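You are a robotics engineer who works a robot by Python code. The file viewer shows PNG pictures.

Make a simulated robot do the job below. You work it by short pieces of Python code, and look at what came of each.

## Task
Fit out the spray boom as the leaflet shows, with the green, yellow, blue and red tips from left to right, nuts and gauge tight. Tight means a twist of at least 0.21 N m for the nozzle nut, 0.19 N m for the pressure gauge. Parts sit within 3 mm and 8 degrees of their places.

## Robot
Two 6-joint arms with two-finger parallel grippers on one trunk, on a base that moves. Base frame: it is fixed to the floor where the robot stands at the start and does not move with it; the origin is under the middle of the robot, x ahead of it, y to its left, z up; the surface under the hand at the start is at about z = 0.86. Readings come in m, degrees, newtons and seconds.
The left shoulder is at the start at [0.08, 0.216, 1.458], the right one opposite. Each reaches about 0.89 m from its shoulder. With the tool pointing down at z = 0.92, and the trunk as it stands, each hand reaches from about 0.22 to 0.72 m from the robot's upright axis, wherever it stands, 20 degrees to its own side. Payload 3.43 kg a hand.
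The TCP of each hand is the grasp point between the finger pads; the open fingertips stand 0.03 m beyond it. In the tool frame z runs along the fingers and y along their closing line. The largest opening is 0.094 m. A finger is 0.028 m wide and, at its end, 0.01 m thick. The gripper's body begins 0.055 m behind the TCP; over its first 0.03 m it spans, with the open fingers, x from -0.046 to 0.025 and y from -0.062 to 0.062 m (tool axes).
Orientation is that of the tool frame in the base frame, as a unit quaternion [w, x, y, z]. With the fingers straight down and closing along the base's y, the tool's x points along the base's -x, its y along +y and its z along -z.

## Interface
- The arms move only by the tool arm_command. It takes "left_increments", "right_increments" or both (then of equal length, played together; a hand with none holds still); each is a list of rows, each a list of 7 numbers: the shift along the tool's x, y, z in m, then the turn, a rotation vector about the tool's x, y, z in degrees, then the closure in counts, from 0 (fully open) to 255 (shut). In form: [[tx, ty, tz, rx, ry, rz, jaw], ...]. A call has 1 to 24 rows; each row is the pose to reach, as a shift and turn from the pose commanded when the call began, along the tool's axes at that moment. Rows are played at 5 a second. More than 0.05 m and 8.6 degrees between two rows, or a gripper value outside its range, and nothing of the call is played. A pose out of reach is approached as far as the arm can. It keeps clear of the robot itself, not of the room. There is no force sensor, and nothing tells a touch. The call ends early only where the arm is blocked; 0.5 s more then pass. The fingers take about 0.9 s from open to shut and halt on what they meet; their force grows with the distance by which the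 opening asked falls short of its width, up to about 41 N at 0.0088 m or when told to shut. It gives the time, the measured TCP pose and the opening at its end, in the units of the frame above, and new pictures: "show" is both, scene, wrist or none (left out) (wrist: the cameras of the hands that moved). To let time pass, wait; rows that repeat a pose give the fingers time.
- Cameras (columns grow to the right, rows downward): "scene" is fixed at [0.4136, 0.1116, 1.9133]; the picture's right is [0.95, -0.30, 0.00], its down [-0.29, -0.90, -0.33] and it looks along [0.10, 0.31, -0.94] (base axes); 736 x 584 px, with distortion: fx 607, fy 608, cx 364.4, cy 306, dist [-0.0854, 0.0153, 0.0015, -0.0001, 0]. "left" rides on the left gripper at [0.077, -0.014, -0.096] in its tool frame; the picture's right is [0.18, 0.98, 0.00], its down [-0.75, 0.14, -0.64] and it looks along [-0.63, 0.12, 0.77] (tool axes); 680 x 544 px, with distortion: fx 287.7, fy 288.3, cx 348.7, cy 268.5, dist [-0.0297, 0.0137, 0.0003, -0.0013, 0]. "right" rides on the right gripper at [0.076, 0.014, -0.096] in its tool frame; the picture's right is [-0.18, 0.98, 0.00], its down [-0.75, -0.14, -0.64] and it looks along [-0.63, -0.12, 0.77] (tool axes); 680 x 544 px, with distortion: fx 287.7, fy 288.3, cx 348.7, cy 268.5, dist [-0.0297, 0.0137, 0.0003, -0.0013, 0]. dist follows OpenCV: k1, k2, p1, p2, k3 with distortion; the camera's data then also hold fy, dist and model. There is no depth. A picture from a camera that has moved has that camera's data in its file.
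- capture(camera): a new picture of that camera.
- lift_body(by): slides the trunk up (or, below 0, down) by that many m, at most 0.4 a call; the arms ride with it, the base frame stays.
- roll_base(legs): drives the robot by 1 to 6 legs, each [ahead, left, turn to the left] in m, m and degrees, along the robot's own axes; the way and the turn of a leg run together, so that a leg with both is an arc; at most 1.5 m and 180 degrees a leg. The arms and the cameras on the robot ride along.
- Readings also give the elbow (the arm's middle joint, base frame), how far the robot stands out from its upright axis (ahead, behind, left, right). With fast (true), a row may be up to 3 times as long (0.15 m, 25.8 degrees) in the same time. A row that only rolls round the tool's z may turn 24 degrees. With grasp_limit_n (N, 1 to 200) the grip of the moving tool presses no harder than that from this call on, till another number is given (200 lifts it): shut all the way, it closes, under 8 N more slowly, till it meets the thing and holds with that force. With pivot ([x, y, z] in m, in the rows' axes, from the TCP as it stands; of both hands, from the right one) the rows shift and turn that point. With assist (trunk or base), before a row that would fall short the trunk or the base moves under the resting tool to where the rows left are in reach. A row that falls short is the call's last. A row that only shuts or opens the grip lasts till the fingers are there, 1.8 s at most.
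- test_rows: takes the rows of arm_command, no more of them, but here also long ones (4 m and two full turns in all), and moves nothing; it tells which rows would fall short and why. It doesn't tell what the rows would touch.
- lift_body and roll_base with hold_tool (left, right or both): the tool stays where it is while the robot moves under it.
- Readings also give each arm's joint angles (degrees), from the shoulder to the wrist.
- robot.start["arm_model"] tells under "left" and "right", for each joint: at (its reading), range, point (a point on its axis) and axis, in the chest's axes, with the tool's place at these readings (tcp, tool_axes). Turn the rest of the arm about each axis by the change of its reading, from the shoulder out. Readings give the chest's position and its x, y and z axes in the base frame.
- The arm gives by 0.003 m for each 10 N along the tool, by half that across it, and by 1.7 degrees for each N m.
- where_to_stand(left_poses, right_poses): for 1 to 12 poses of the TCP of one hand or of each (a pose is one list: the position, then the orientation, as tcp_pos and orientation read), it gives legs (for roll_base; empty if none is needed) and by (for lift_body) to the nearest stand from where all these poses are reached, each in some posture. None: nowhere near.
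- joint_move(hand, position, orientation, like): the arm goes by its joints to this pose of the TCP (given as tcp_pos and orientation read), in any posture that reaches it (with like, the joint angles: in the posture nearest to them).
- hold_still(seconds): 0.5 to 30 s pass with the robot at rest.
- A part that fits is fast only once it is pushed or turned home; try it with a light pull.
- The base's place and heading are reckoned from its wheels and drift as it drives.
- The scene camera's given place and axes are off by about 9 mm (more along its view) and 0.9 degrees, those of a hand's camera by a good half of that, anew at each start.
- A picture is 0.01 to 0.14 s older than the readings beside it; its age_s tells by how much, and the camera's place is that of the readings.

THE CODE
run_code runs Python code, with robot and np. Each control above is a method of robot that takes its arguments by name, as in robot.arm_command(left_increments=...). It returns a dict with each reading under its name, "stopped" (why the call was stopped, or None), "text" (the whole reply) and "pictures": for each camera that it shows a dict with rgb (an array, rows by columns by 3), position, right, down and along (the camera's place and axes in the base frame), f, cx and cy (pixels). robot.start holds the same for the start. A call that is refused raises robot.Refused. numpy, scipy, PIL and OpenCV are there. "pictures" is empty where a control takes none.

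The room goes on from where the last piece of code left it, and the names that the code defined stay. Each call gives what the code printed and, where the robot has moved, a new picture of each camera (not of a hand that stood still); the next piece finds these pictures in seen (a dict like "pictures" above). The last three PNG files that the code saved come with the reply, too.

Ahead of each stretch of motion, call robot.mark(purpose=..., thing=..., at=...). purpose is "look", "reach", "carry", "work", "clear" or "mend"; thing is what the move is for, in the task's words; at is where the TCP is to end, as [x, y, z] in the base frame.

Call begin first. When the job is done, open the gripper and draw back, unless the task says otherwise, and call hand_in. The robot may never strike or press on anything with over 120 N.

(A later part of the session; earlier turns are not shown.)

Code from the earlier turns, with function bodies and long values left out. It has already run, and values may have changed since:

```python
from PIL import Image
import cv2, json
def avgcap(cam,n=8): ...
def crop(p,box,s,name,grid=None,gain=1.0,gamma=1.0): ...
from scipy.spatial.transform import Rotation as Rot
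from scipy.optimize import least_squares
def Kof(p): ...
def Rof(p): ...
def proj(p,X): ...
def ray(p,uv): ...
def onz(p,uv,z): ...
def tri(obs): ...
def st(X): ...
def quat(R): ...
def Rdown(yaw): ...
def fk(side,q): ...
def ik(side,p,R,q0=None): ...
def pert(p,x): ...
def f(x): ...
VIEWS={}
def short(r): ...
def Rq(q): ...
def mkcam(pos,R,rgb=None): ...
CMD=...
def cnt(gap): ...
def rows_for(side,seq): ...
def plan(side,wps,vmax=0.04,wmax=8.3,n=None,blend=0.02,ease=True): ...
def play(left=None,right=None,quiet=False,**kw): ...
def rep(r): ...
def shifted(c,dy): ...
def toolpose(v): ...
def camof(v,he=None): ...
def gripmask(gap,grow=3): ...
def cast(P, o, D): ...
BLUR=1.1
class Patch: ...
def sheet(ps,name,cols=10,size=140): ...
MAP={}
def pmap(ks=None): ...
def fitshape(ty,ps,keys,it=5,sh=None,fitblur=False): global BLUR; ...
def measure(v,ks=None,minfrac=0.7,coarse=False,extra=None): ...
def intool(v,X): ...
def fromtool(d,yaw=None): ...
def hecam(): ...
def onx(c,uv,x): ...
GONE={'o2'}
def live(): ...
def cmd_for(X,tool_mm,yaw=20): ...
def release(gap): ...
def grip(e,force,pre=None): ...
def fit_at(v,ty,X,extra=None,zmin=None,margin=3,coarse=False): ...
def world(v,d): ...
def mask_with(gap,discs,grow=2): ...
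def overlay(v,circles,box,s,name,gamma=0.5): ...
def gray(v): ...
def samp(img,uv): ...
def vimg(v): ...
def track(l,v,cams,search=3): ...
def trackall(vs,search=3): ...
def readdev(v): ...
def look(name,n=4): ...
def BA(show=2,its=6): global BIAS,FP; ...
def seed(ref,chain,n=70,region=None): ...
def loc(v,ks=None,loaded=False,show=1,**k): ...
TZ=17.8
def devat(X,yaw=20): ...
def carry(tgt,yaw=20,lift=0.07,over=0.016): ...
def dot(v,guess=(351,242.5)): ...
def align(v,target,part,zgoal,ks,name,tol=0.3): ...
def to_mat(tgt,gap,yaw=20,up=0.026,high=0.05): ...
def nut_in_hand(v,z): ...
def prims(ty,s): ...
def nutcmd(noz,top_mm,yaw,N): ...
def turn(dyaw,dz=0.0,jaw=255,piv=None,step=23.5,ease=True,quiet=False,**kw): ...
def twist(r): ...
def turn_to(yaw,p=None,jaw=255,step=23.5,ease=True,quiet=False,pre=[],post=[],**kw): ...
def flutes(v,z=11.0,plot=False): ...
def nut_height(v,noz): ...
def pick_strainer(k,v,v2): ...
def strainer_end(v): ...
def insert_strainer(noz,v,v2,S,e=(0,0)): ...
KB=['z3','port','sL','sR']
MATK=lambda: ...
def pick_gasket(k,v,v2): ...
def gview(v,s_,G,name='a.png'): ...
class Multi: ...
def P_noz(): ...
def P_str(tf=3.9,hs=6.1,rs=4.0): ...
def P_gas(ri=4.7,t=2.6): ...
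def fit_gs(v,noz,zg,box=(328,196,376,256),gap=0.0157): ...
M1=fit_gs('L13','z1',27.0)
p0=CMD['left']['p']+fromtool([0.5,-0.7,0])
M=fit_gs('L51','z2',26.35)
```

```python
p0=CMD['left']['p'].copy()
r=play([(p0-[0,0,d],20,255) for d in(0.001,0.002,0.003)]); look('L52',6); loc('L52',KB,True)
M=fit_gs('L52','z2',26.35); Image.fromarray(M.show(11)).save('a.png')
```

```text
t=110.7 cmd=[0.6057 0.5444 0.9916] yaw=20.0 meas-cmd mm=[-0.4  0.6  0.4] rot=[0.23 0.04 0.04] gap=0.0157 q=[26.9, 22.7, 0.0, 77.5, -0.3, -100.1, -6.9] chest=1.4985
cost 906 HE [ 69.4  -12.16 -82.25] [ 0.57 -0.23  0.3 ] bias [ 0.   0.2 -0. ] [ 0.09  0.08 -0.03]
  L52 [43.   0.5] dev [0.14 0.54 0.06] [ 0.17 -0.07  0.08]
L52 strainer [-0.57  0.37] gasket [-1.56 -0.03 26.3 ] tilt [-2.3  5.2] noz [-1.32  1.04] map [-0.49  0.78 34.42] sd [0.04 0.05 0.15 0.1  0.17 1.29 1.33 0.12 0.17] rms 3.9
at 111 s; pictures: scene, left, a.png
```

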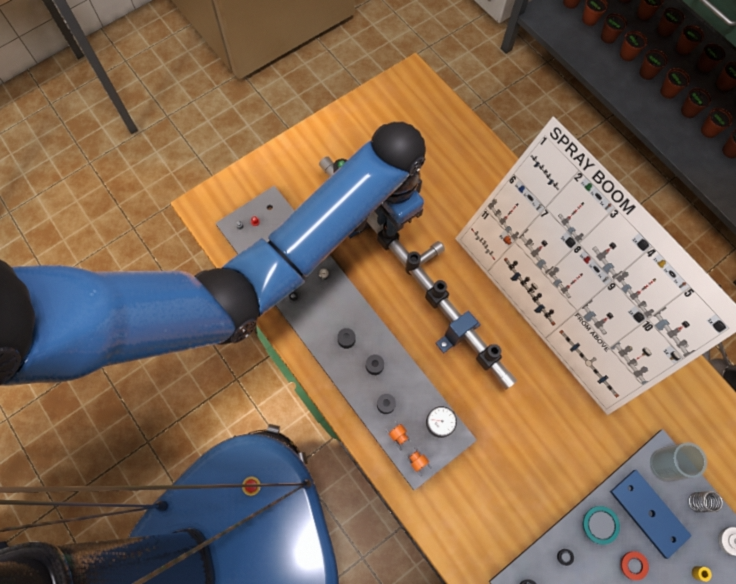

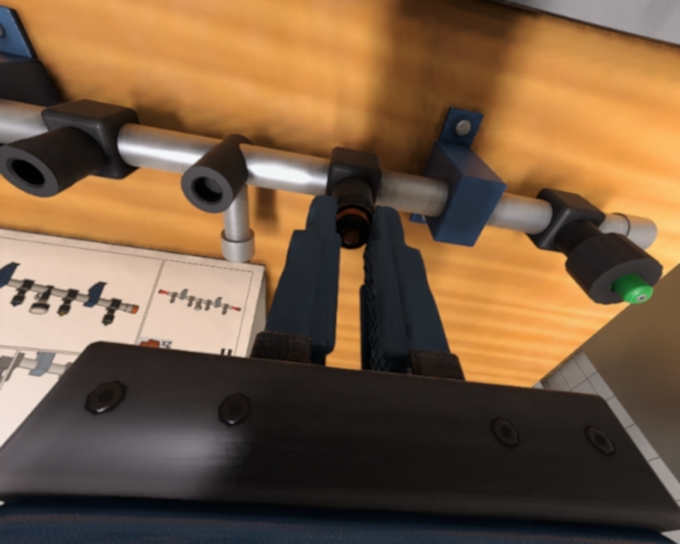

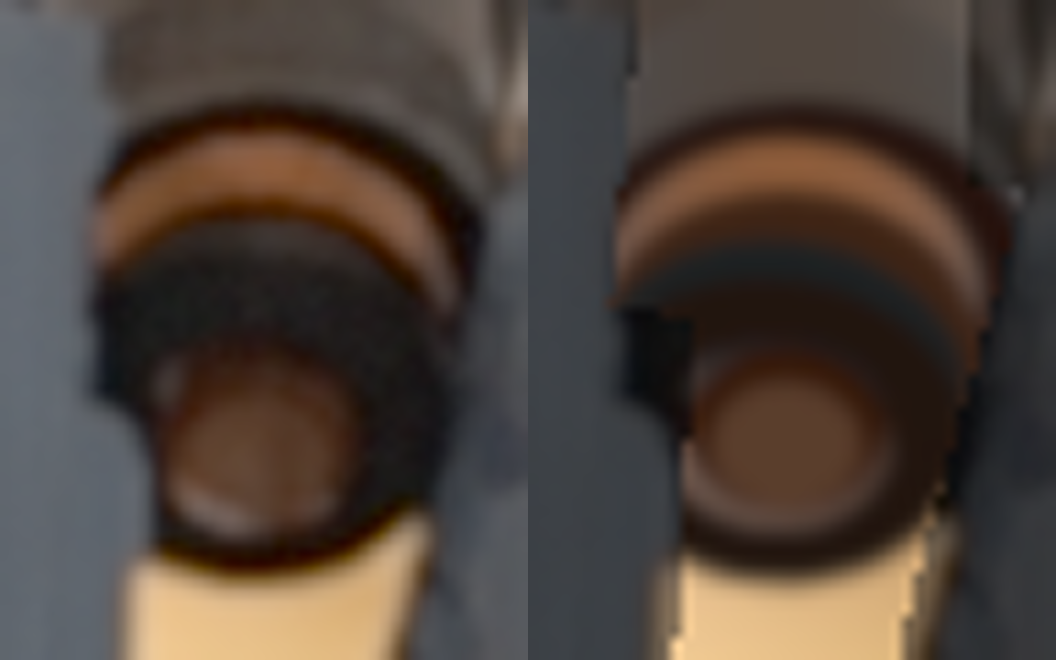

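```python
def fit_seated(v,noz):
    z=intool(v,MAP[noz]); m=gripmask(0.026,1); m[:213,:334]=True; m[:209,370:]=True; M=Multi(v,(324,198,380,256),m)
    fn=lambda x:[(P_noz(),np.array([x[5],x[6],z[2]]),(0,0)),(P_str(),np.array([x[0],x[1],z[2]]),(0,0)),(P_gas(),np.array([x[2],x[3],x[4]]),(0,0))]
    x=M.fit(fn,[z[0],z[1],z[0],z[1],z[2]-6.5,z[0],z[1]],[.12,.12,.12,.12,.2,.12,.12],[1,1,.4,1,2,.3,.3])
    print(v,'strainer',np.round(x[:2],2),'gasket',np.round(x[2:4],2),'gasket top over nozzle',round(z[2]-x[4],2),'noz',np.round(x[5:],2),'map',np.round(z,2),'rms',round(M.rms,1)); return M,world(v,[x[0],x[1],z[2]-3.9])
robot.mark(purpose='clear',thing='gasket',at=list(CMD['left']['p']))
release(0.026); look('L53',6); loc('L53',KB)
M,Sx=fit_seated('L53','z2'); Image.fromarray(M.show(11)).save('b.png')
z=intool('L53',MAP['z2']); assert z[2]-M.x[4]<7.8
tgt=cmd_for(MAP['yellow'],[0,0.15,TZ])
robot.mark(purpose='reach',thing='yellow tip',at=list(tgt))
r=play(to_mat(tgt,0.021)); look('L54',5); loc('L54',MATK()); print(intool('L54',MAP['yellow']))
crop(VIEWS['L54'],(260,170,440,290),6,'a.png',10,gamma=0.6)
```

```text
cost 916 HE [ 69.39 -12.15 -82.24] [ 0.57 -0.23  0.31] bias [ 0.1  0.2 -0. ] [ 0.09  0.08 -0.03]
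  L53 [40.   0.3] dev [ 0.67  0.38 -0.97] [ 0.16 -0.02  0.07]
L53 strainer [-0.94  1.32] gasket [-0.33  1.48] gasket top over nozzle 6.98 noz [0.01 0.94] map [-0.03  1.1  33.38] rms 7.5
t=114.7 cmd=[0.4133 0.6082 0.905 ] yaw=20.0 meas-cmd mm=[-0.3  0.2 -0.9] rot=[-0.21 -0.15 -0.08] gap=0.0223 q=[49.3, 3.9, 0.0, 87.6, 0.2, -91.6, -29.4] chest=1.4984
cost 921 HE [ 69.39 -12.15 -82.23] [ 0.57 -0.23  0.31] bias [ 0.1  0.2 -0.1] [ 0.08  0.08 -0.03]
  L54 [5.  0.5] dev [-0.15 -0.11 -0.79] [-0.19 -0.09  0.04]
[-0.182   0.2763 16.9782]
at 115 s; pictures: scene, left, b.png, a.png
```

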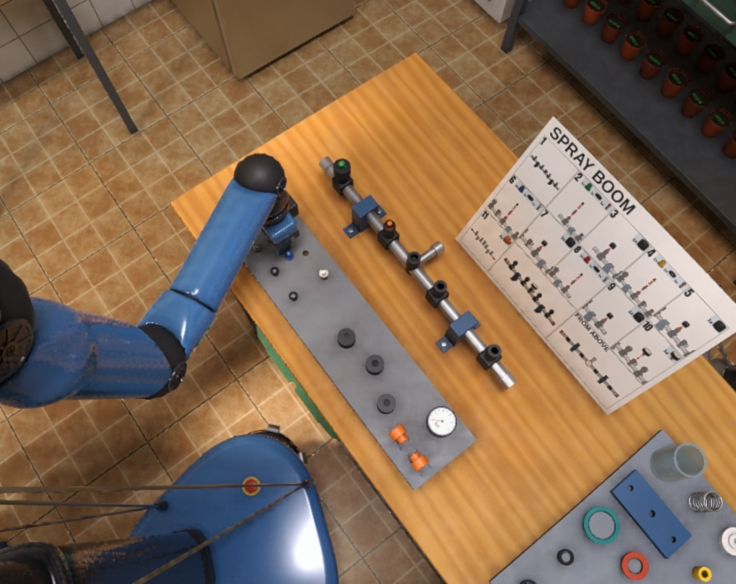

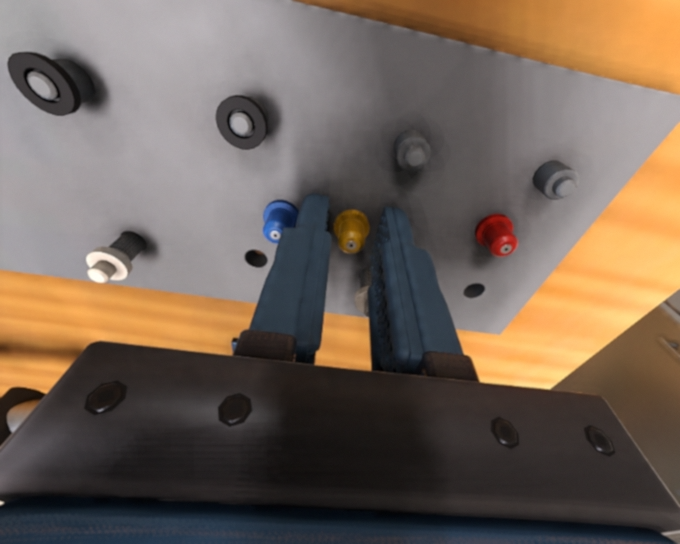

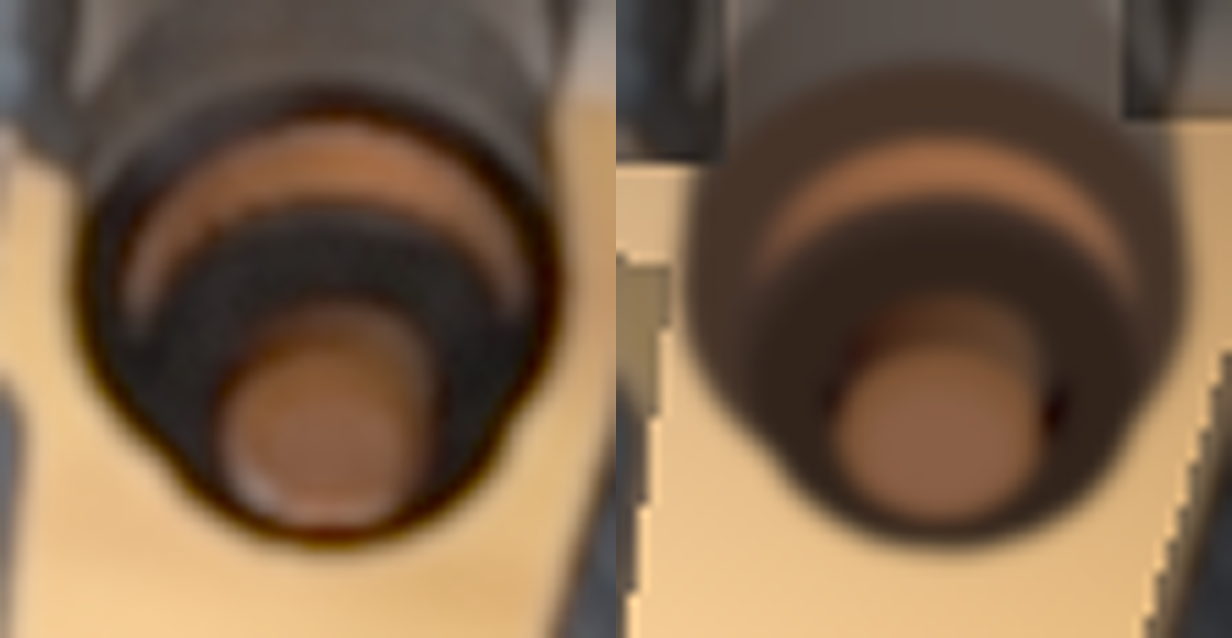

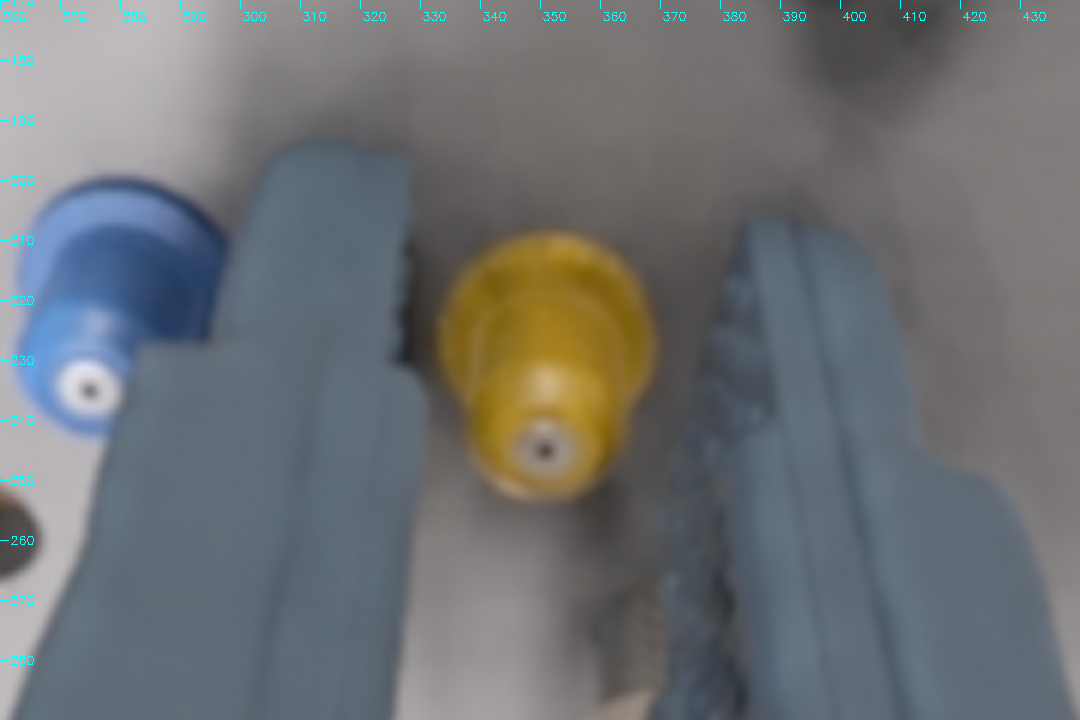

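```python
Sx=world('L53',[-0.4,1.3,intool('L53',MAP['z2'])[2]-3.9])
def pick_tip(k,v,v2):
    e=intool(v,MAP[k])-[0,0.15,18.0]; e*=[0.7,0.7,0.8]
    if np.linalg.norm(e)<0.45: e*=0
    r=grip(e,15); assert 0.0095<r['left_finger_gap']<0.012
    look(v2,4); GONE.add(k); loc(v2,MATK()); z=intool(v2,MAP[k])[2]; T=onz(hecam(),dot(v2,(351,243)),z/1000)*1000; print('tip in hand',T); assert abs(T[1]-0.15)<0.5; return T
robot.mark(purpose='reach',thing='yellow tip',at=list(CMD['left']['p']))
T=pick_tip('yellow','L54','L55')
DEV2=np.array([0.0003,0.0005,0])
tgt=cmd_for(Sx+[0,0,0.0065+0.0025],T+[0,0,16.0])-DEV2
robot.mark(purpose='carry',thing='yellow tip',at=list(tgt))
r=play(carry(tgt,over=0.014)); look('L56',6); loc('L56',KB)
def tview(v,T,name='a.png'):
    s_=intool(v,Sx); T=onz(hecam(),dot(v,(351,243)),T[2]/1000)*1000; print('tip',T,'strainer',s_)
    overlay(v,[(s_[0],s_[1],s_[2]+3.9,8.25,(0,255,0)),(T[0],T[1],T[2]+15.7,8.1,(255,0,255))],(320,185,385,255),11,name,0.45); return s_,T
s_,T=tview('L56',T)
```

```text
t=116.7 cmd=[0.4134 0.6084 0.9059] yaw=20.0 meas-cmd mm=[-0.1  0.2 -1.2] rot=[-0.23 -0.04 -0.08] gap=0.0106 q=[49.4, 4.0, 0.0, 87.7, 0.1, -91.8, -29.4] chest=1.4984
cost 923 HE [ 69.39 -12.15 -82.23] [ 0.57 -0.23  0.3 ] bias [ 0.1  0.2 -0.1] [ 0.08  0.08 -0.03]
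  L55 [4.  0.4] dev [-0.14  0.41 -0.6 ] [-0.16 -0.05  0.05]
tip in hand [-0.1856  0.1401 17.9574]
t=119.8 cmd=[0.6059 0.5456 1.0041] yaw=20.0 meas-cmd mm=[-2.4 -0.1  0.1] rot=[ 0.02 -0.11 -0.08] gap=0.0106 q=[27.1, 22.9, 0.0, 79.4, 0.0, -102.3, -7.2] chest=1.4984
cost 937 HE [ 69.37 -12.14 -82.22] [ 0.57 -0.23  0.31] bias [ 0.   0.2 -0.1] [ 0.08  0.08 -0.02]
  L56 [47.   0.4] dev [-0.36  0.1   0.1 ] [-0.08 -0.14 -0.01]
tip [-0.1839  0.1828 17.9574] strainer [-0.8666  0.3812 43.0549]
at 120 s; pictures: scene, left, a.png
```

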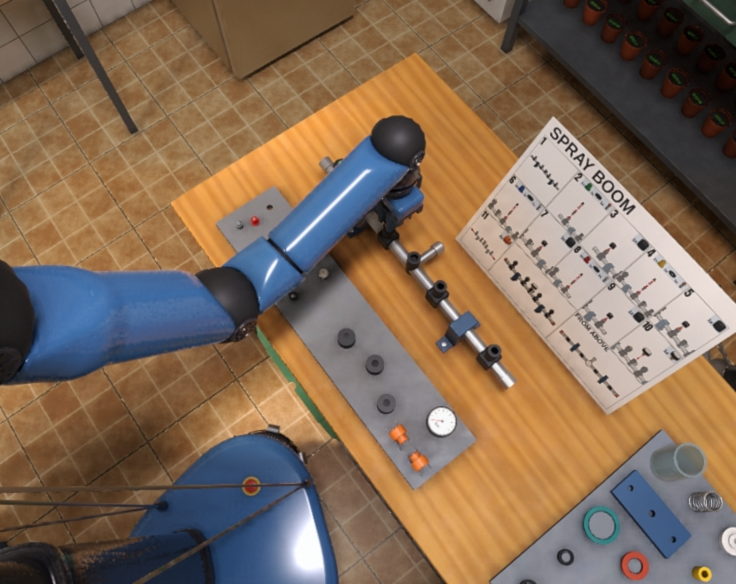

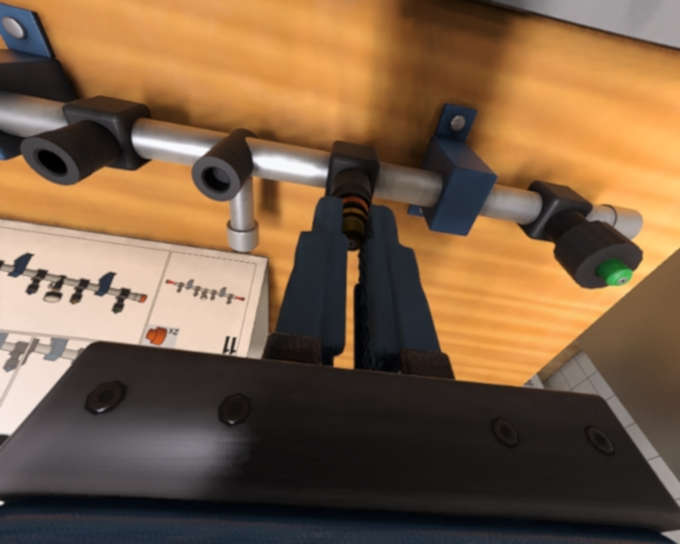

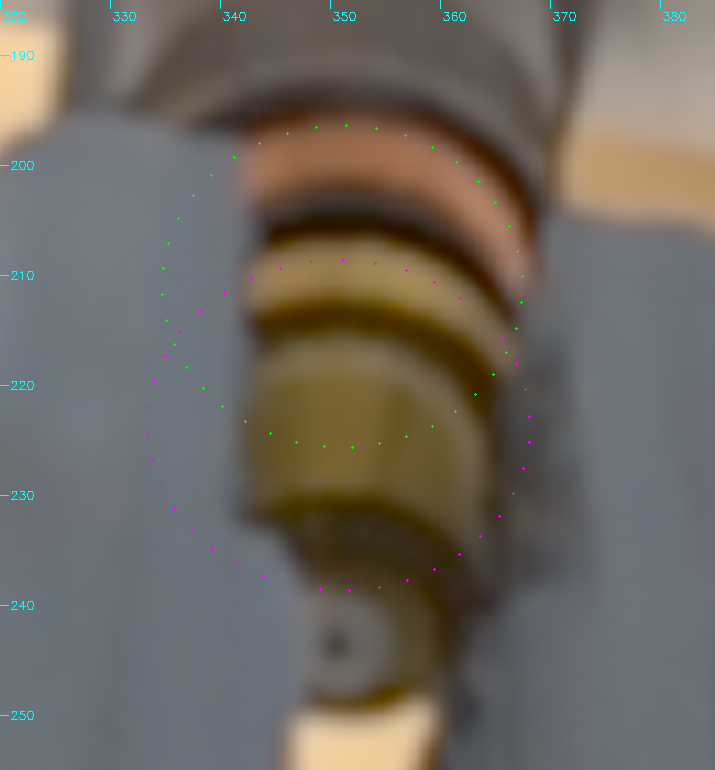

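```python
def set_tip(s_,T,v2,k=0.65):
    e=(s_[:2]-T[:2])*k; p0=CMD['left']['p']+fromtool([*e,0]); dz=(s_[2]-2.8-(T[2]+15.9)+0.3)/1000
    r=play([(p0-[0,0,d],20,255) for d in(0.0008,0.002,0.0035,dz-0.001,dz)]); look(v2,5); loc(v2,KB,True); return tview(v2,T)
s_,T=set_tip(s_,T,'L57')
```

```text
t=121.1 cmd=[0.6062 0.5459 0.9974] yaw=20.0 meas-cmd mm=[-0.3  1.2  0.2] rot=[ 0.02 -0.11 -0.08] gap=0.0106 q=[27.0, 23.0, 0.0, 78.1, 0.0, -101.0, -7.1] chest=1.4965
cost 941 HE [ 69.35 -12.14 -82.2 ] [ 0.57 -0.23  0.31] bias [ 0.   0.3 -0. ] [ 0.08  0.08 -0.02]
  L57 [45.   0.4] dev [ 0.34 -0.54  0.33] [-0.08 -0.14 -0.02]
tip [-0.1846  0.2231 17.9574] strainer [ 0.0023  1.0784 36.5904]
at 121 s; pictures: scene, left, a.png
```

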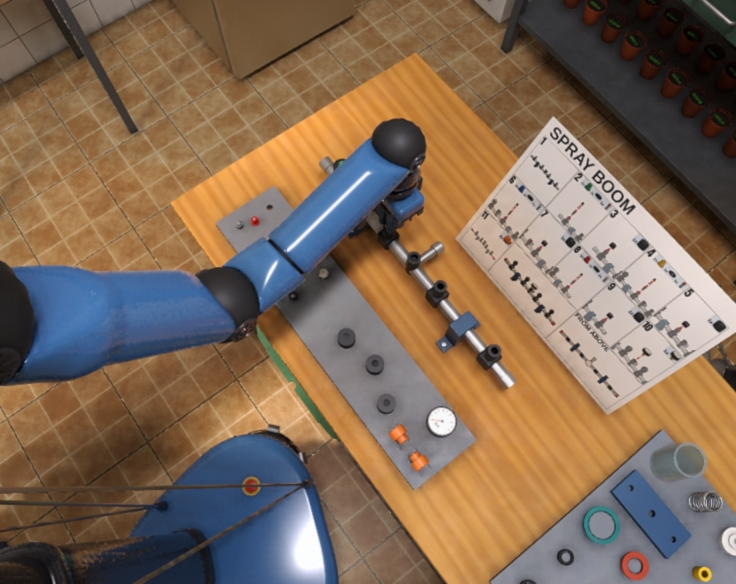

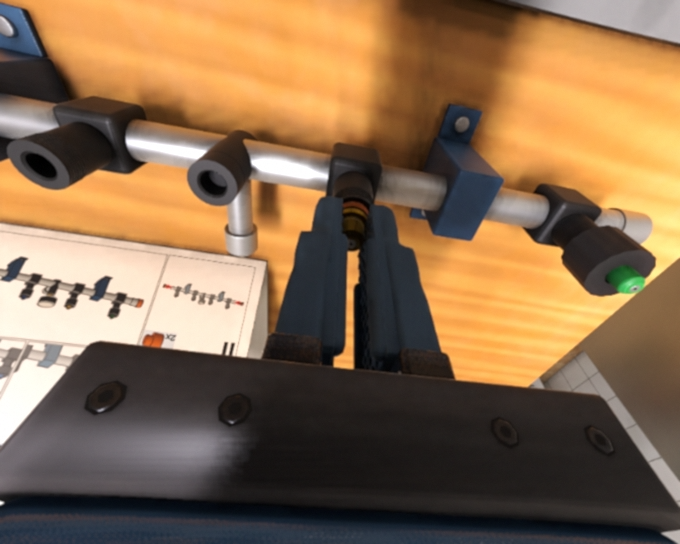

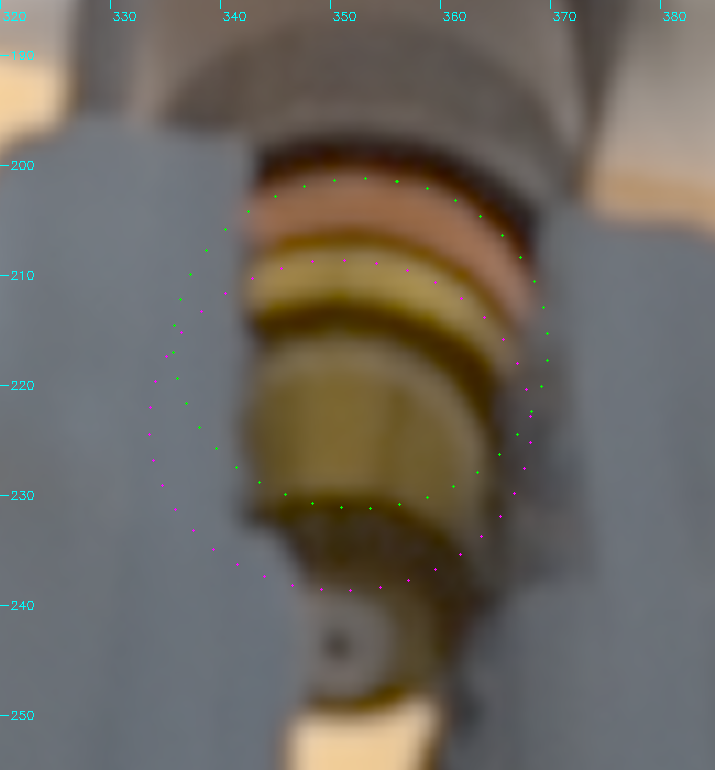

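```python
robot.mark(purpose='clear',thing='yellow tip',at=list(CMD['left']['p']+[0,0,0.026]))
release(0.026); look('L58',4); loc('L58',KB); GONE.add('z2')
crop(VIEWS['L58'],(315,185,390,260),8,'b.png',10,gamma=0.5)
tgt=cmd_for(MAP['n2'],[0,0.15,11.8],110)
robot.mark(purpose='reach',thing='nozzle nut',at=list(tgt))
r=play(to_mat(tgt,0.046,110)); look('L59',5)
measure('L59',[k for k in MATK() if k!='n3']+['sL'],coarse=True); BA(1); N,_=nut_in_hand('L59',intool('L59',MAP['n2'])[2]); print(intool('L59',MAP['n2']),N)
```

```text
cost 944 HE [ 69.34 -12.13 -82.2 ] [ 0.57 -0.23  0.31] bias [ 0.   0.3 -0. ] [ 0.08  0.08 -0.02]
  L58 [43.   0.3] dev [-0.18 -0.08 -0.19] [-0.11 -0.08 -0.01]
t=125.5 cmd=[0.4813 0.3935 0.9056] yaw=110.0 meas-cmd mm=[-0.9  0.5  0.1] rot=[ 0.04  0.25 -0.21] gap=0.0458 q=[13.1, -5.0, 0.0, 97.7, 0.0, -92.9, 96.6] chest=1.4964
cost 946 HE [ 69.33 -12.14 -82.21] [ 0.57 -0.23  0.31] bias [-0.   0.3 -0.1] [ 0.08  0.08 -0.03]
  L59 [1.  0.4] dev [-0.74  0.59  0.25] [-0.06  0.07 -0.04]
[ 0.9521 -0.4236 12.1443] [ 1.4528 -0.3831 12.1444]
at 126 s; pictures: scene, left, b.png
```

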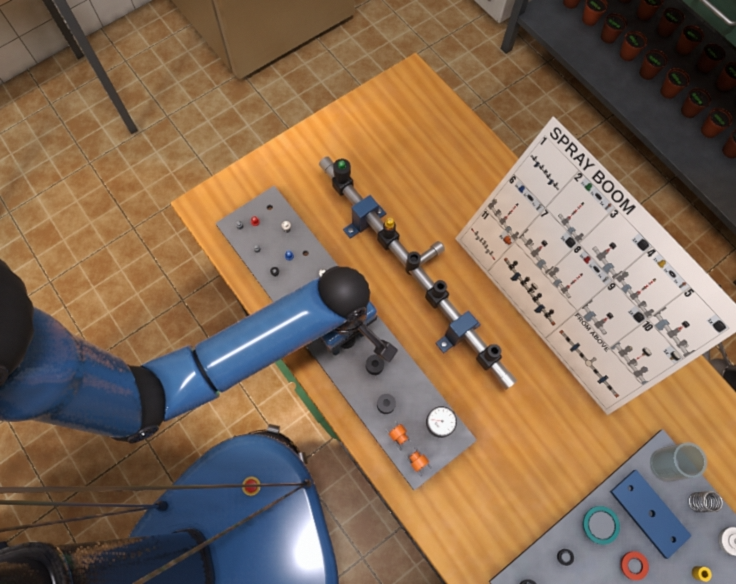

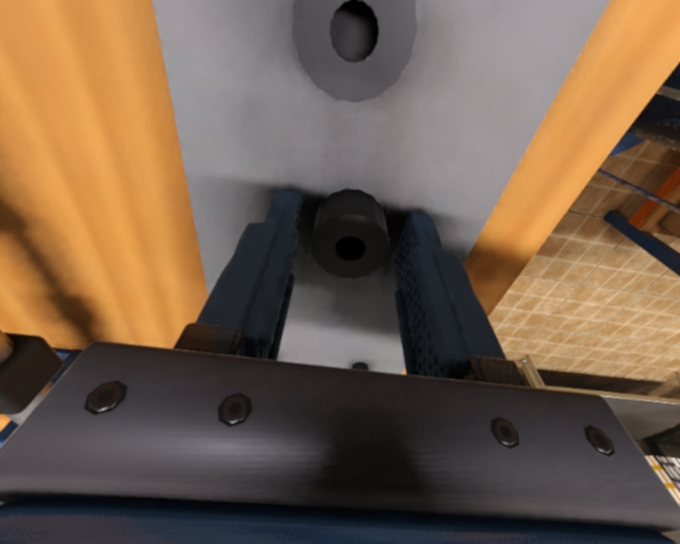

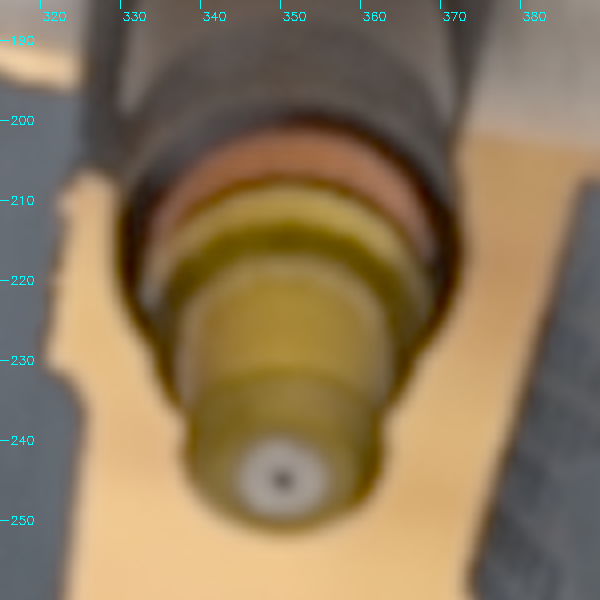

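```python
def nut_top(v,z):
    """centre of the held nut from its hole (dark or see-through), by edge points of the hole"""
    c=hecam(); I=VIEWS[v]['rgb'].astype(np.float32); ang=np.radians(np.arange(0,360,10)); ctr=np.array([0.5,0.1]); rs=np.arange(3.5,8.6,0.05)
    for _ in range(3):
        P=[]
        for a in ang:
            s=samp(I,proj(c,np.c_[ctr[0]+rs*np.cos(a),ctr[1]+rs*np.sin(a),np.full(len(rs),z)]/1000)).mean(1); g=np.abs(np.gradient(cv2.GaussianBlur(s[None],(0,0),4)[0])); r=rs[g.argmax()]; P.append(ctr+r*np.array([np.cos(a),np.sin(a)]))
        P=np.array(P); f=least_squares(lambda x:np.linalg.norm(P-x[:2],axis=1)-x[2],[*ctr,5.9],loss='cauchy',f_scale=0.15); ctr=f.x[:2]
    return np.r_[ctr,z],f.x[2]
print(nut_top('L59',12.1),nut_top('L26',12.0),nut_top('L25',12.0))
def pick_nut(k,v,v2):
    z=intool(v,MAP[k])[2]; N,_=nut_top(v,z); e=np.array([N[0],N[1]-0.15,0])*0.75
    if np.linalg.norm(e)<0.35: e*=0
    r=grip(e,15); assert 0.0305<r['left_finger_gap']<0.0325
    look(v2,4); GONE.add(k); N,rr=nut_top(v2,12.0); print('nut in hand',N,rr); return N
robot.mark(purpose='reach',thing='nozzle nut',at=list(CMD['left']['p']))
N=pick_nut('n2','L59','L60')
Y0=195
tgt=nutcmd('z2',49.5,Y0,N)
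robot.mark(purpose='carry',thing='nozzle nut',at=list(tgt))
r=play(carry(tgt,Y0,over=0.012)); look('L61',6)
def stack_in_tool(v,noz,N):
    NM=mask_with(0.0316,[(N[0],N[1],N[2],16),(N[0],N[1],N[2]+22.7,16)],1); cam=camof(VIEWS[v]); p=Patch(cam,'stack',MAP[noz],0.0316,extra=NM,zmin=-20,margin=3); p.fit(p.coarse(3)); return intool(v,onz(cam,p.uv,MAP[noz][2])),p
measure('L61',live(),minfrac=0.85,coarse=True); trackall(['L61'],4); BA(1); N,_=nut_top('L61',12.0)
s_,p=stack_in_tool('L61','z2',N); print('nut',N,'stack',s_,'map',intool('L61',MAP['z2']))
crop(VIEWS['L61'],(290,145,420,290),6,'a.png',10,gamma=0.5)
```

```text
(array([ 1.4044, -0.41  , 12.1   ]), np.float64(6.1399540750849795)) (array([ 0.5898,  0.1819, 12.    ]), np.float64(6.137307730867948)) (array([ 0.5758,  0.2428, 12.    ]), np.float64(6.238323938228014))
t=127.6 cmd=[0.482  0.3926 0.9056] yaw=110.0 meas-cmd mm=[-0.1  0.2 -1.7] rot=[ 0.1   0.35 -0.21] gap=0.0312 q=[12.9, -4.8, 0.0, 97.5, 0.0, -92.9, 96.8] chest=1.4964
nut in hand [-0.4791  0.1699 12.    ] 6.248184380897729
t=131.3 cmd=[0.6065 0.5463 1.0187] yaw=195.0 meas-cmd mm=[-0.1  0.4  0.8] rot=[ 0.1   0.13 -0.07] gap=0.0312 q=[27.0, 23.5, 0.0, 81.1, -0.2, -104.6, 167.9] chest=1.4964
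cost 967 HE [ 69.33 -12.17 -82.2 ] [ 0.57 -0.23  0.3 ] bias [-0.   0.3 -0.1] [ 0.07  0.08 -0.03]
  L61 [9.  0.8] dev [-0.31  0.51 -0.23] [0.02 0.02 0.21]
nut [-0.3471  0.1292 12.    ] stack [-0.6812  0.6281 61.2582] map [-0.2767  0.7372 61.2581]
at 131 s; pictures: scene, left, a.png
```

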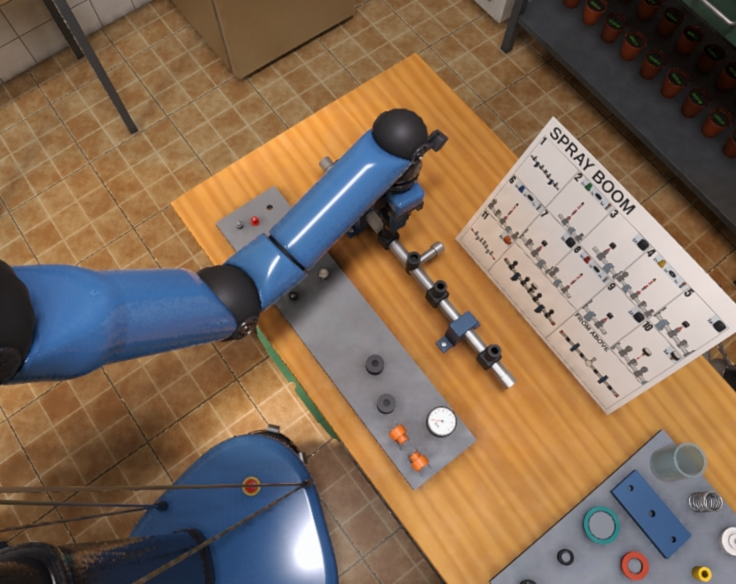

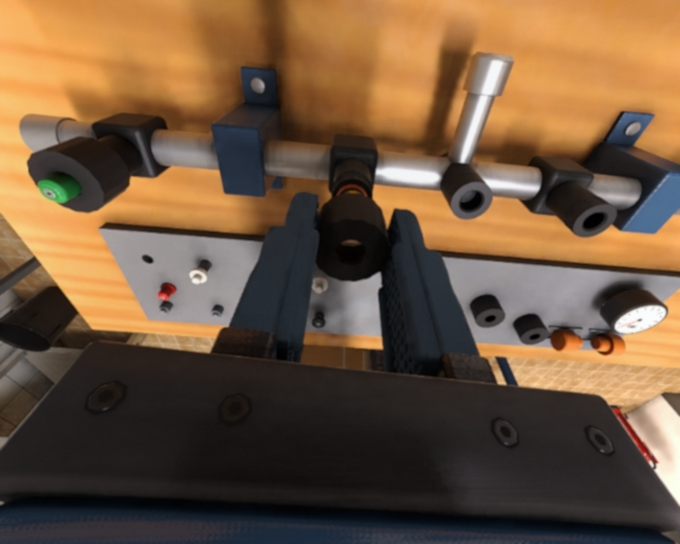

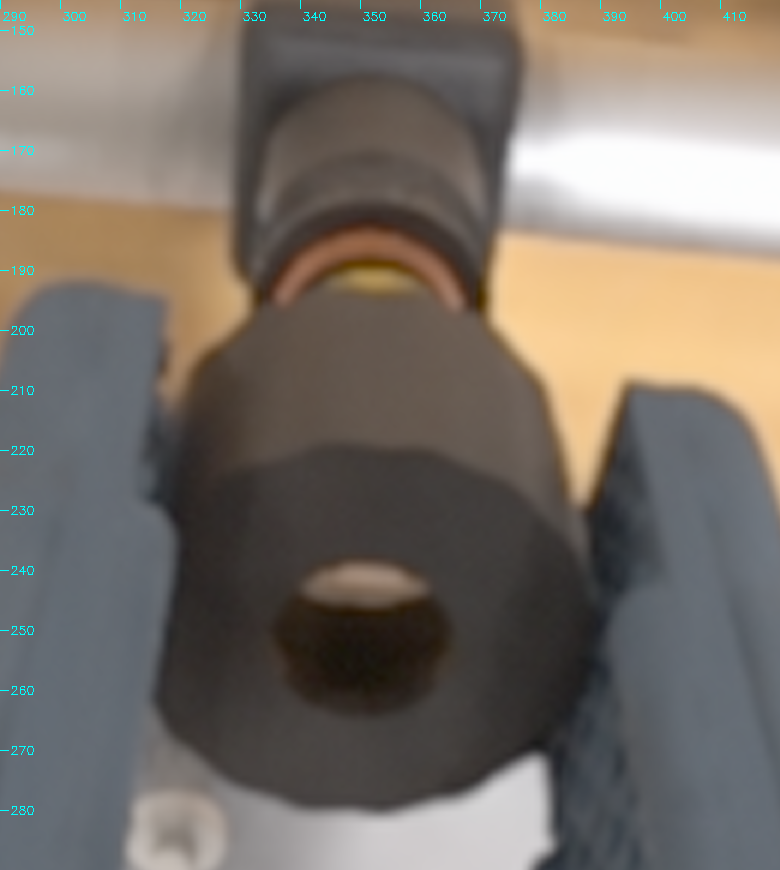

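```python
def lower_nut(noz,N,Y,e,v2,h0=14.2):
    off=fromtool([e[0],e[1],0],Y)
    robot.mark(purpose='carry',thing='nozzle nut',at=list(nutcmd(noz,h0,Y,N)))
    r=play([(nutcmd(noz,h,Y,N)+off,Y,255) for h in(45,38,31,26,22,18.5,16,h0)]); look(v2,5); return r
e=(s_-N)[:2]*0.4
r=lower_nut('z2',N,Y0,e,'L62')
seed('L61',['L62'],50); loc('L62',[k for k in live()],True,minfrac=0.85); print(intool('L62',MAP['z2']),dot('L62',(350,263)))
Image.fromarray(np.hstack([crop(VIEWS[v],(300,160,400,295),7,None,10,gamma=0.5) for v in('L29','L62')])).save('a.png')
```

```text
t=133.2 cmd=[0.6063 0.546  0.9834] yaw=195.0 meas-cmd mm=[-1.1  0.5  2.8] rot=[ 0.1   0.13 -0.07] gap=0.0312 q=[27.0, 23.1, 0.0, 75.8, -0.2, -98.9, 167.9] chest=1.4966
seeded 36
cost 997 HE [ 69.35 -12.18 -82.18] [ 0.57 -0.24  0.3 ] bias [-0.   0.3 -0.1] [ 0.07  0.08 -0.03]
  L62 [40.   0.8] dev [-0.07  0.19  2.49] [0.04 0.02 0.13]
[-0.16    0.1526 28.7207] [350.7 263.6]
at 133 s; pictures: scene, left, a.png
```

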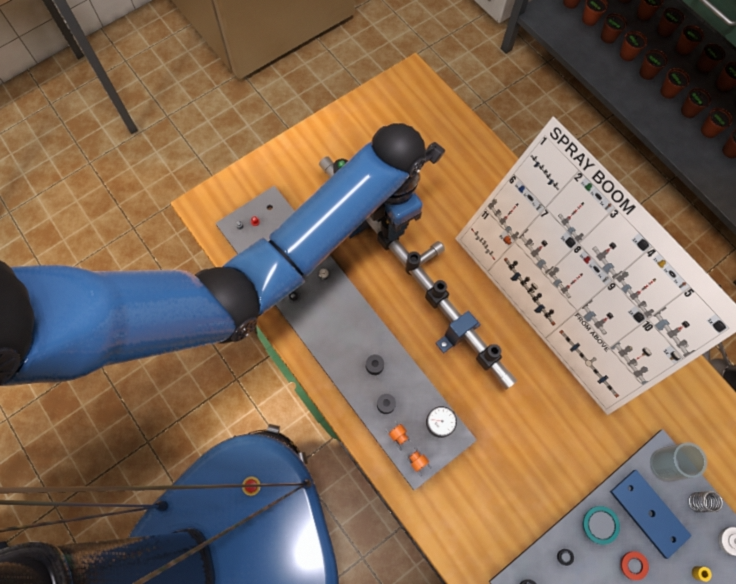

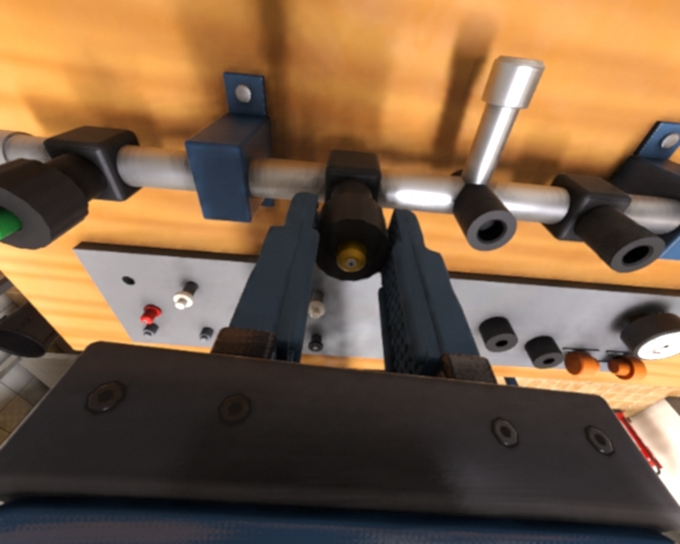

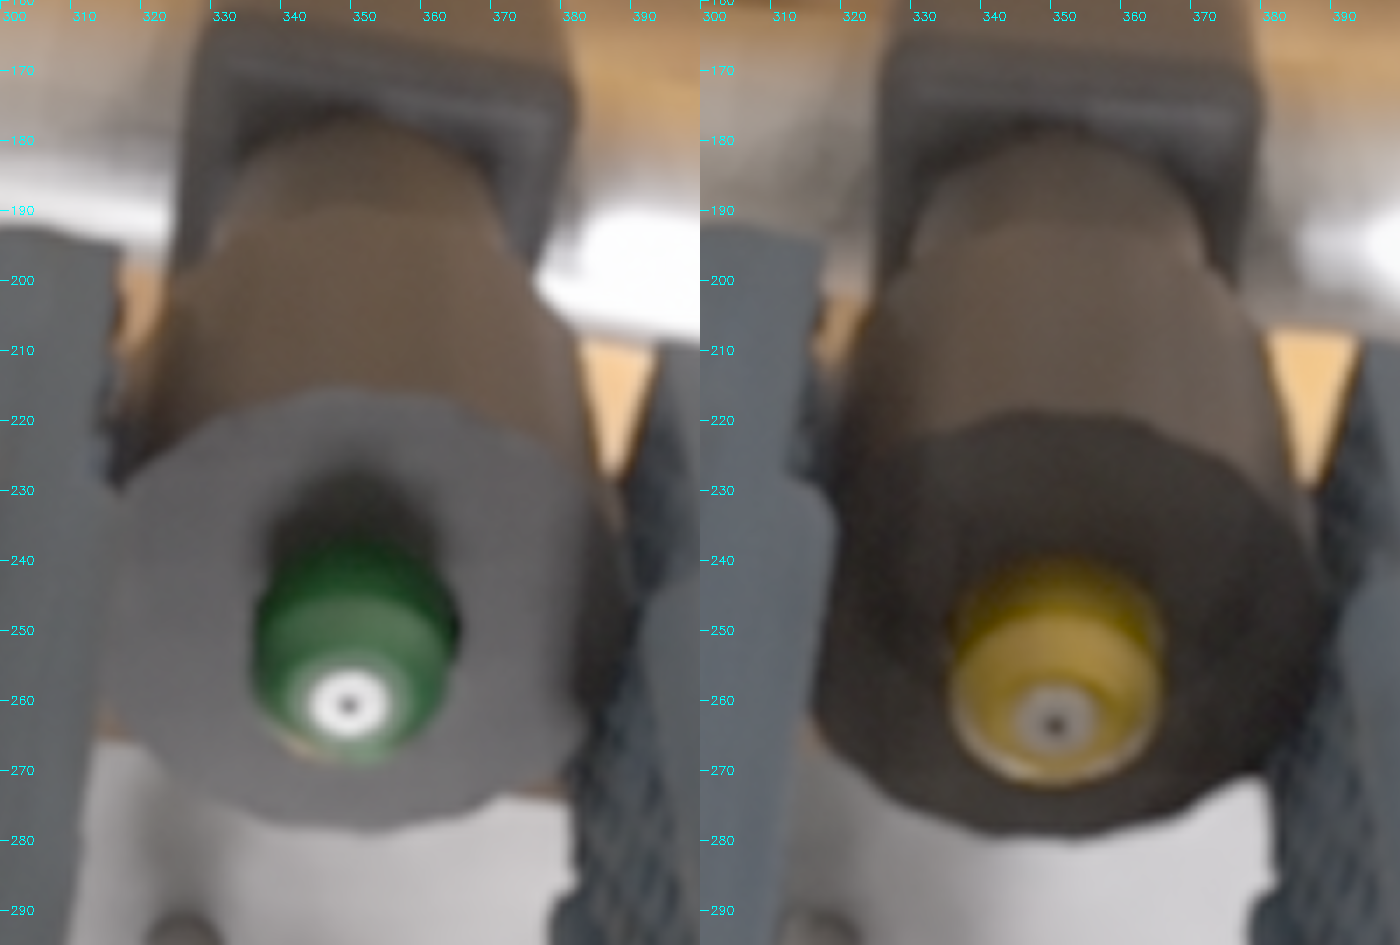

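```python
def far_edge(v):
    col=VIEWS[v]['rgb'][274:292,341:361].mean((1,2)); g=np.abs(np.gradient(col)); i=g[2:-2].argmax()+2; w=g[i-2:i+3]; return 274+(w@np.arange(i-2,i+3))/w.sum()
def state(v,g): d=dot(v,(350.5,g)); f=far_edge(v); print(v,'dot',d,'far edge',round(f,1),'diff',round(f-d[1],1),'flutes',flutes(v)[0][16]); return d[1]
def run_down(noz,N,Y0,Y1,tag,g=264):
    axis=CMD['left']['p']+fromtool([N[0],N[1],0]); z=CMD['left']['p'][2]; pitch=0.0015*(Y0-Y1)/360
    robot.mark(purpose='work',thing='nozzle nut',at=list(axis-[0,0,0.003]))
    r=turn_to(Y1,axis-fromtool([N[0],N[1],0],Y1)-[0,0,0.0005],grasp_limit_n=15); look(tag+'a',3); g=state(tag+'a',g+1)
    z=z-0.0005+0.0011; ax=MAP[noz][:2]
    for s in 'bc':
        turn_to(Y0,np.r_[ax,z],cnt(0.042),pre=[cnt(0.042)],quiet=True); z-=pitch
        r=turn_to(Y1,np.r_[ax,z],pre=[255],grasp_limit_n=15); lag=twist(r); look(tag+s,3); g=state(tag+s,g+2)
    Image.fromarray(np.hstack([crop(VIEWS[tag+s],(305,170,395,295),5,None,10,gamma=0.45) for s in 'abc'])).save('a.png'); return g
for v,g in(('L31',262),('L34',267),('L37_115',269),('L39',271.5),('L41',272),('L29',261),('L62',263.6)): state(v,g)
g=run_down('z2',N,195,-140,'L63')
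```

```text
L31 dot [349.9 262. ] far edge 278.3 diff 16.3 flutes (np.float64(0.15), np.float64(7.3))
L34 dot [349.4 267.1] far edge 280.7 diff 13.6 flutes (np.float64(0.14), np.float64(-4.5))
L37_115 dot [349.9 269.2] far edge 281.2 diff 12.0 flutes (np.float64(0.14), np.float64(4.7))
L39 dot [351.3 271.5] far edge 283.0 diff 11.5 flutes (np.float64(0.13), np.float64(4.6))
L41 dot [350.3 271.9] far edge 284.0 diff 12.1 flutes (np.float64(0.08), np.float64(7.2))
L29 dot [349.8 260.7] far edge 278.6 diff 17.9 flutes (np.float64(0.46), np.float64(-7.7))
L62 dot [350.7 263.6] far edge 280.1 diff 16.5 flutes (np.float64(0.18), np.float64(5.3))
t=136.9 cmd=[0.6062 0.5461 0.9829] yaw=-140.0 meas-cmd mm=[0.5 0.8 0.4] rot=[ 0.11  0.04 -0.48] gap=0.0312 q=[27.1, 23.0, 0.0, 75.8, 0.0, -98.7, -167.7] chest=1.4964
L63a dot [350.  265.7] far edge 280.5 diff 14.8 flutes (np.float64(0.36), np.float64(5.4))
t=145.7 cmd=[0.6061 0.546  0.9826] yaw=-140.0 meas-cmd mm=[ 0.7 -0.3  0.2] rot=[-0.04  0.11 -0.01] gap=0.0303 q=[27.0, 23.0, 0.0, 75.4, 0.0, -98.5, -167.1] chest=1.4965
yaw lag: joints -0.10  tcp -0.01  cam 0.20
L63b dot [349.7 269.8] far edge 282.2 diff 12.4 flutes (np.float64(0.44), np.float64(-10.5))
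t=154.5 cmd=[0.6061 0.546  0.9812] yaw=-140.0 meas-cmd mm=[-0.8  0.1  1.4] rot=[-0.11 -0.04  0.13] gap=0.0312 q=[27.1, 22.9, 0.0, 75.3, 0.0, -98.2, -167.1] chest=1.4981
yaw lag: joints 0.00  tcp 0.13  cam 0.01
L63c dot [350.1 270.3] far edge 281.3 diff 11.0 flutes (np.float64(0.44), np.float64(-7.3))
at 154 s; pictures: scene, left, a.png
```

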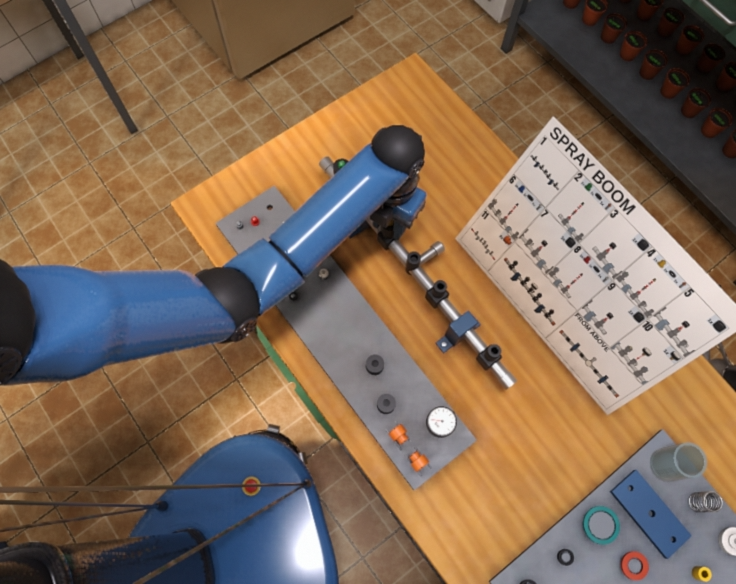

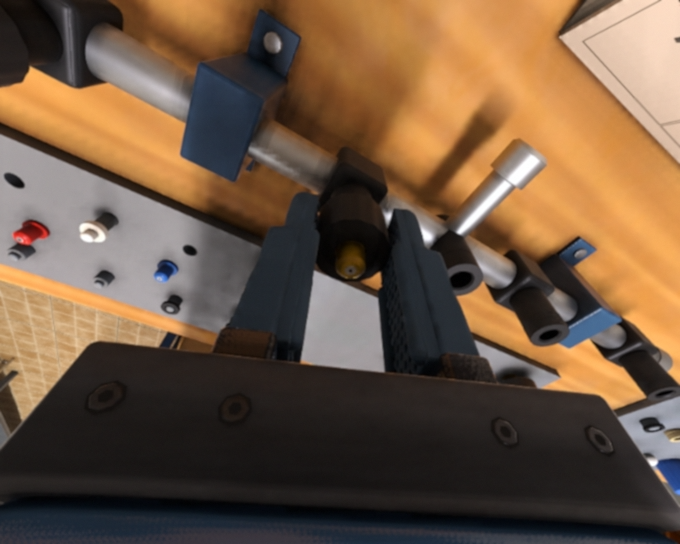

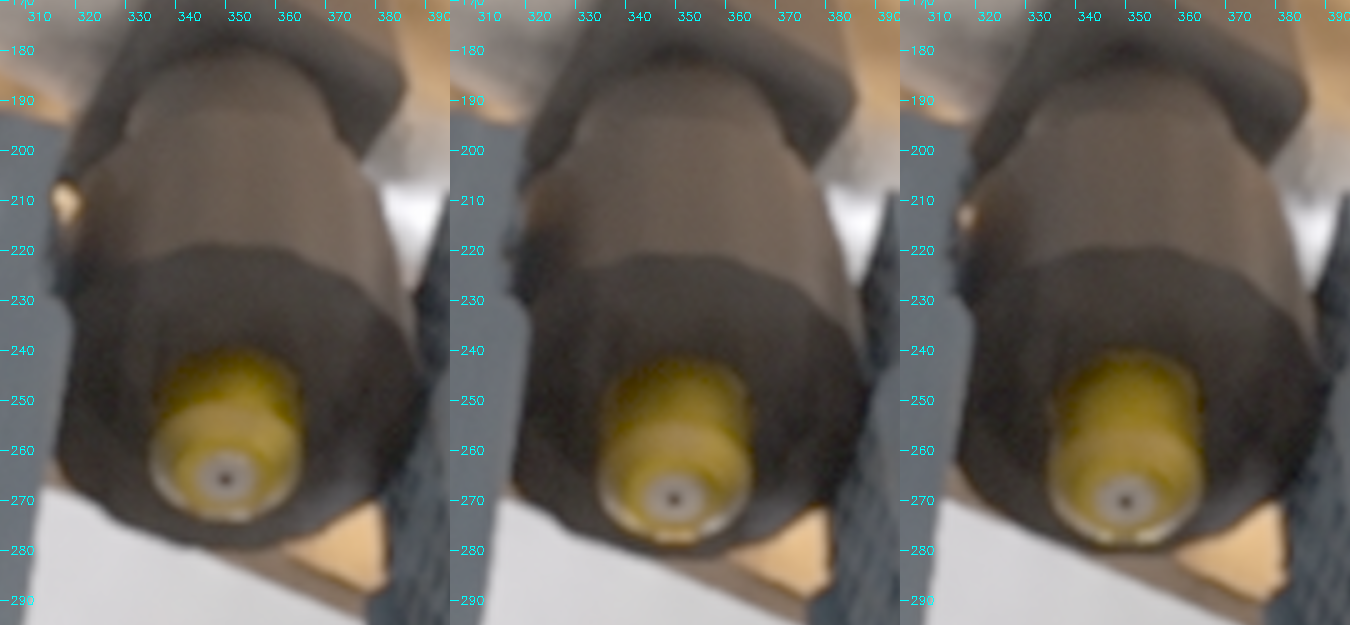

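```python
def tighten(noz,tag,g,Ys=160,force=21):
    ax=MAP[noz][:2]; z=CMD['left']['p'][2]+0.0005
    turn_to(Ys,np.r_[ax,z],cnt(0.042),pre=[cnt(0.042)],quiet=True)
    r=turn_to(53,np.r_[ax,z-0.0004],pre=[255],grasp_limit_n=force); l0=twist(r); look(tag+'a',4); g=state(tag+'a',g)
    r=turn_to(20,step=12); l1=twist(r); look(tag+'b',4); g=state(tag+'b',g); print('lags',l0,l1)
    Image.fromarray(np.hstack([crop(VIEWS[tag+s],(305,200,395,295),8,None,10,gamma=0.4) for s in 'ab'])).save('a.png'); return g
g=tighten('z2','L64',271)
```

```text
t=160.9 cmd=[0.6061 0.546  0.9813] yaw=53.0 meas-cmd mm=[-0.9 -0.6  0.3] rot=[-0.05 -0.15  0.08] gap=0.0313 q=[27.1, 22.9, 0.0, 75.4, 0.0, -98.3, 26.0] chest=1.4981
yaw lag: joints 0.10  tcp 0.08  cam 0.15
L64a dot [350.7 267.5] far edge 279.7 diff 12.2 flutes (np.float64(0.11), np.float64(7.1))
t=162.1 cmd=[0.6061 0.546  0.9813] yaw=20.0 meas-cmd mm=[-0.9 -0.4  0.1] rot=[ 0.02 -0.11  0.04] gap=0.0302 q=[27.1, 22.9, 0.0, 75.4, 0.0, -98.2, -7.0] chest=1.4981
yaw lag: joints 0.10  tcp 0.04  cam 0.17
L64b dot [350.1 267.2] far edge 279.7 diff 12.5 flutes (np.float64(0.14), np.float64(9.0))
lags 0.2676844780360654 0.2574352298714782
at 162 s; pictures: scene, left, a.png
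```

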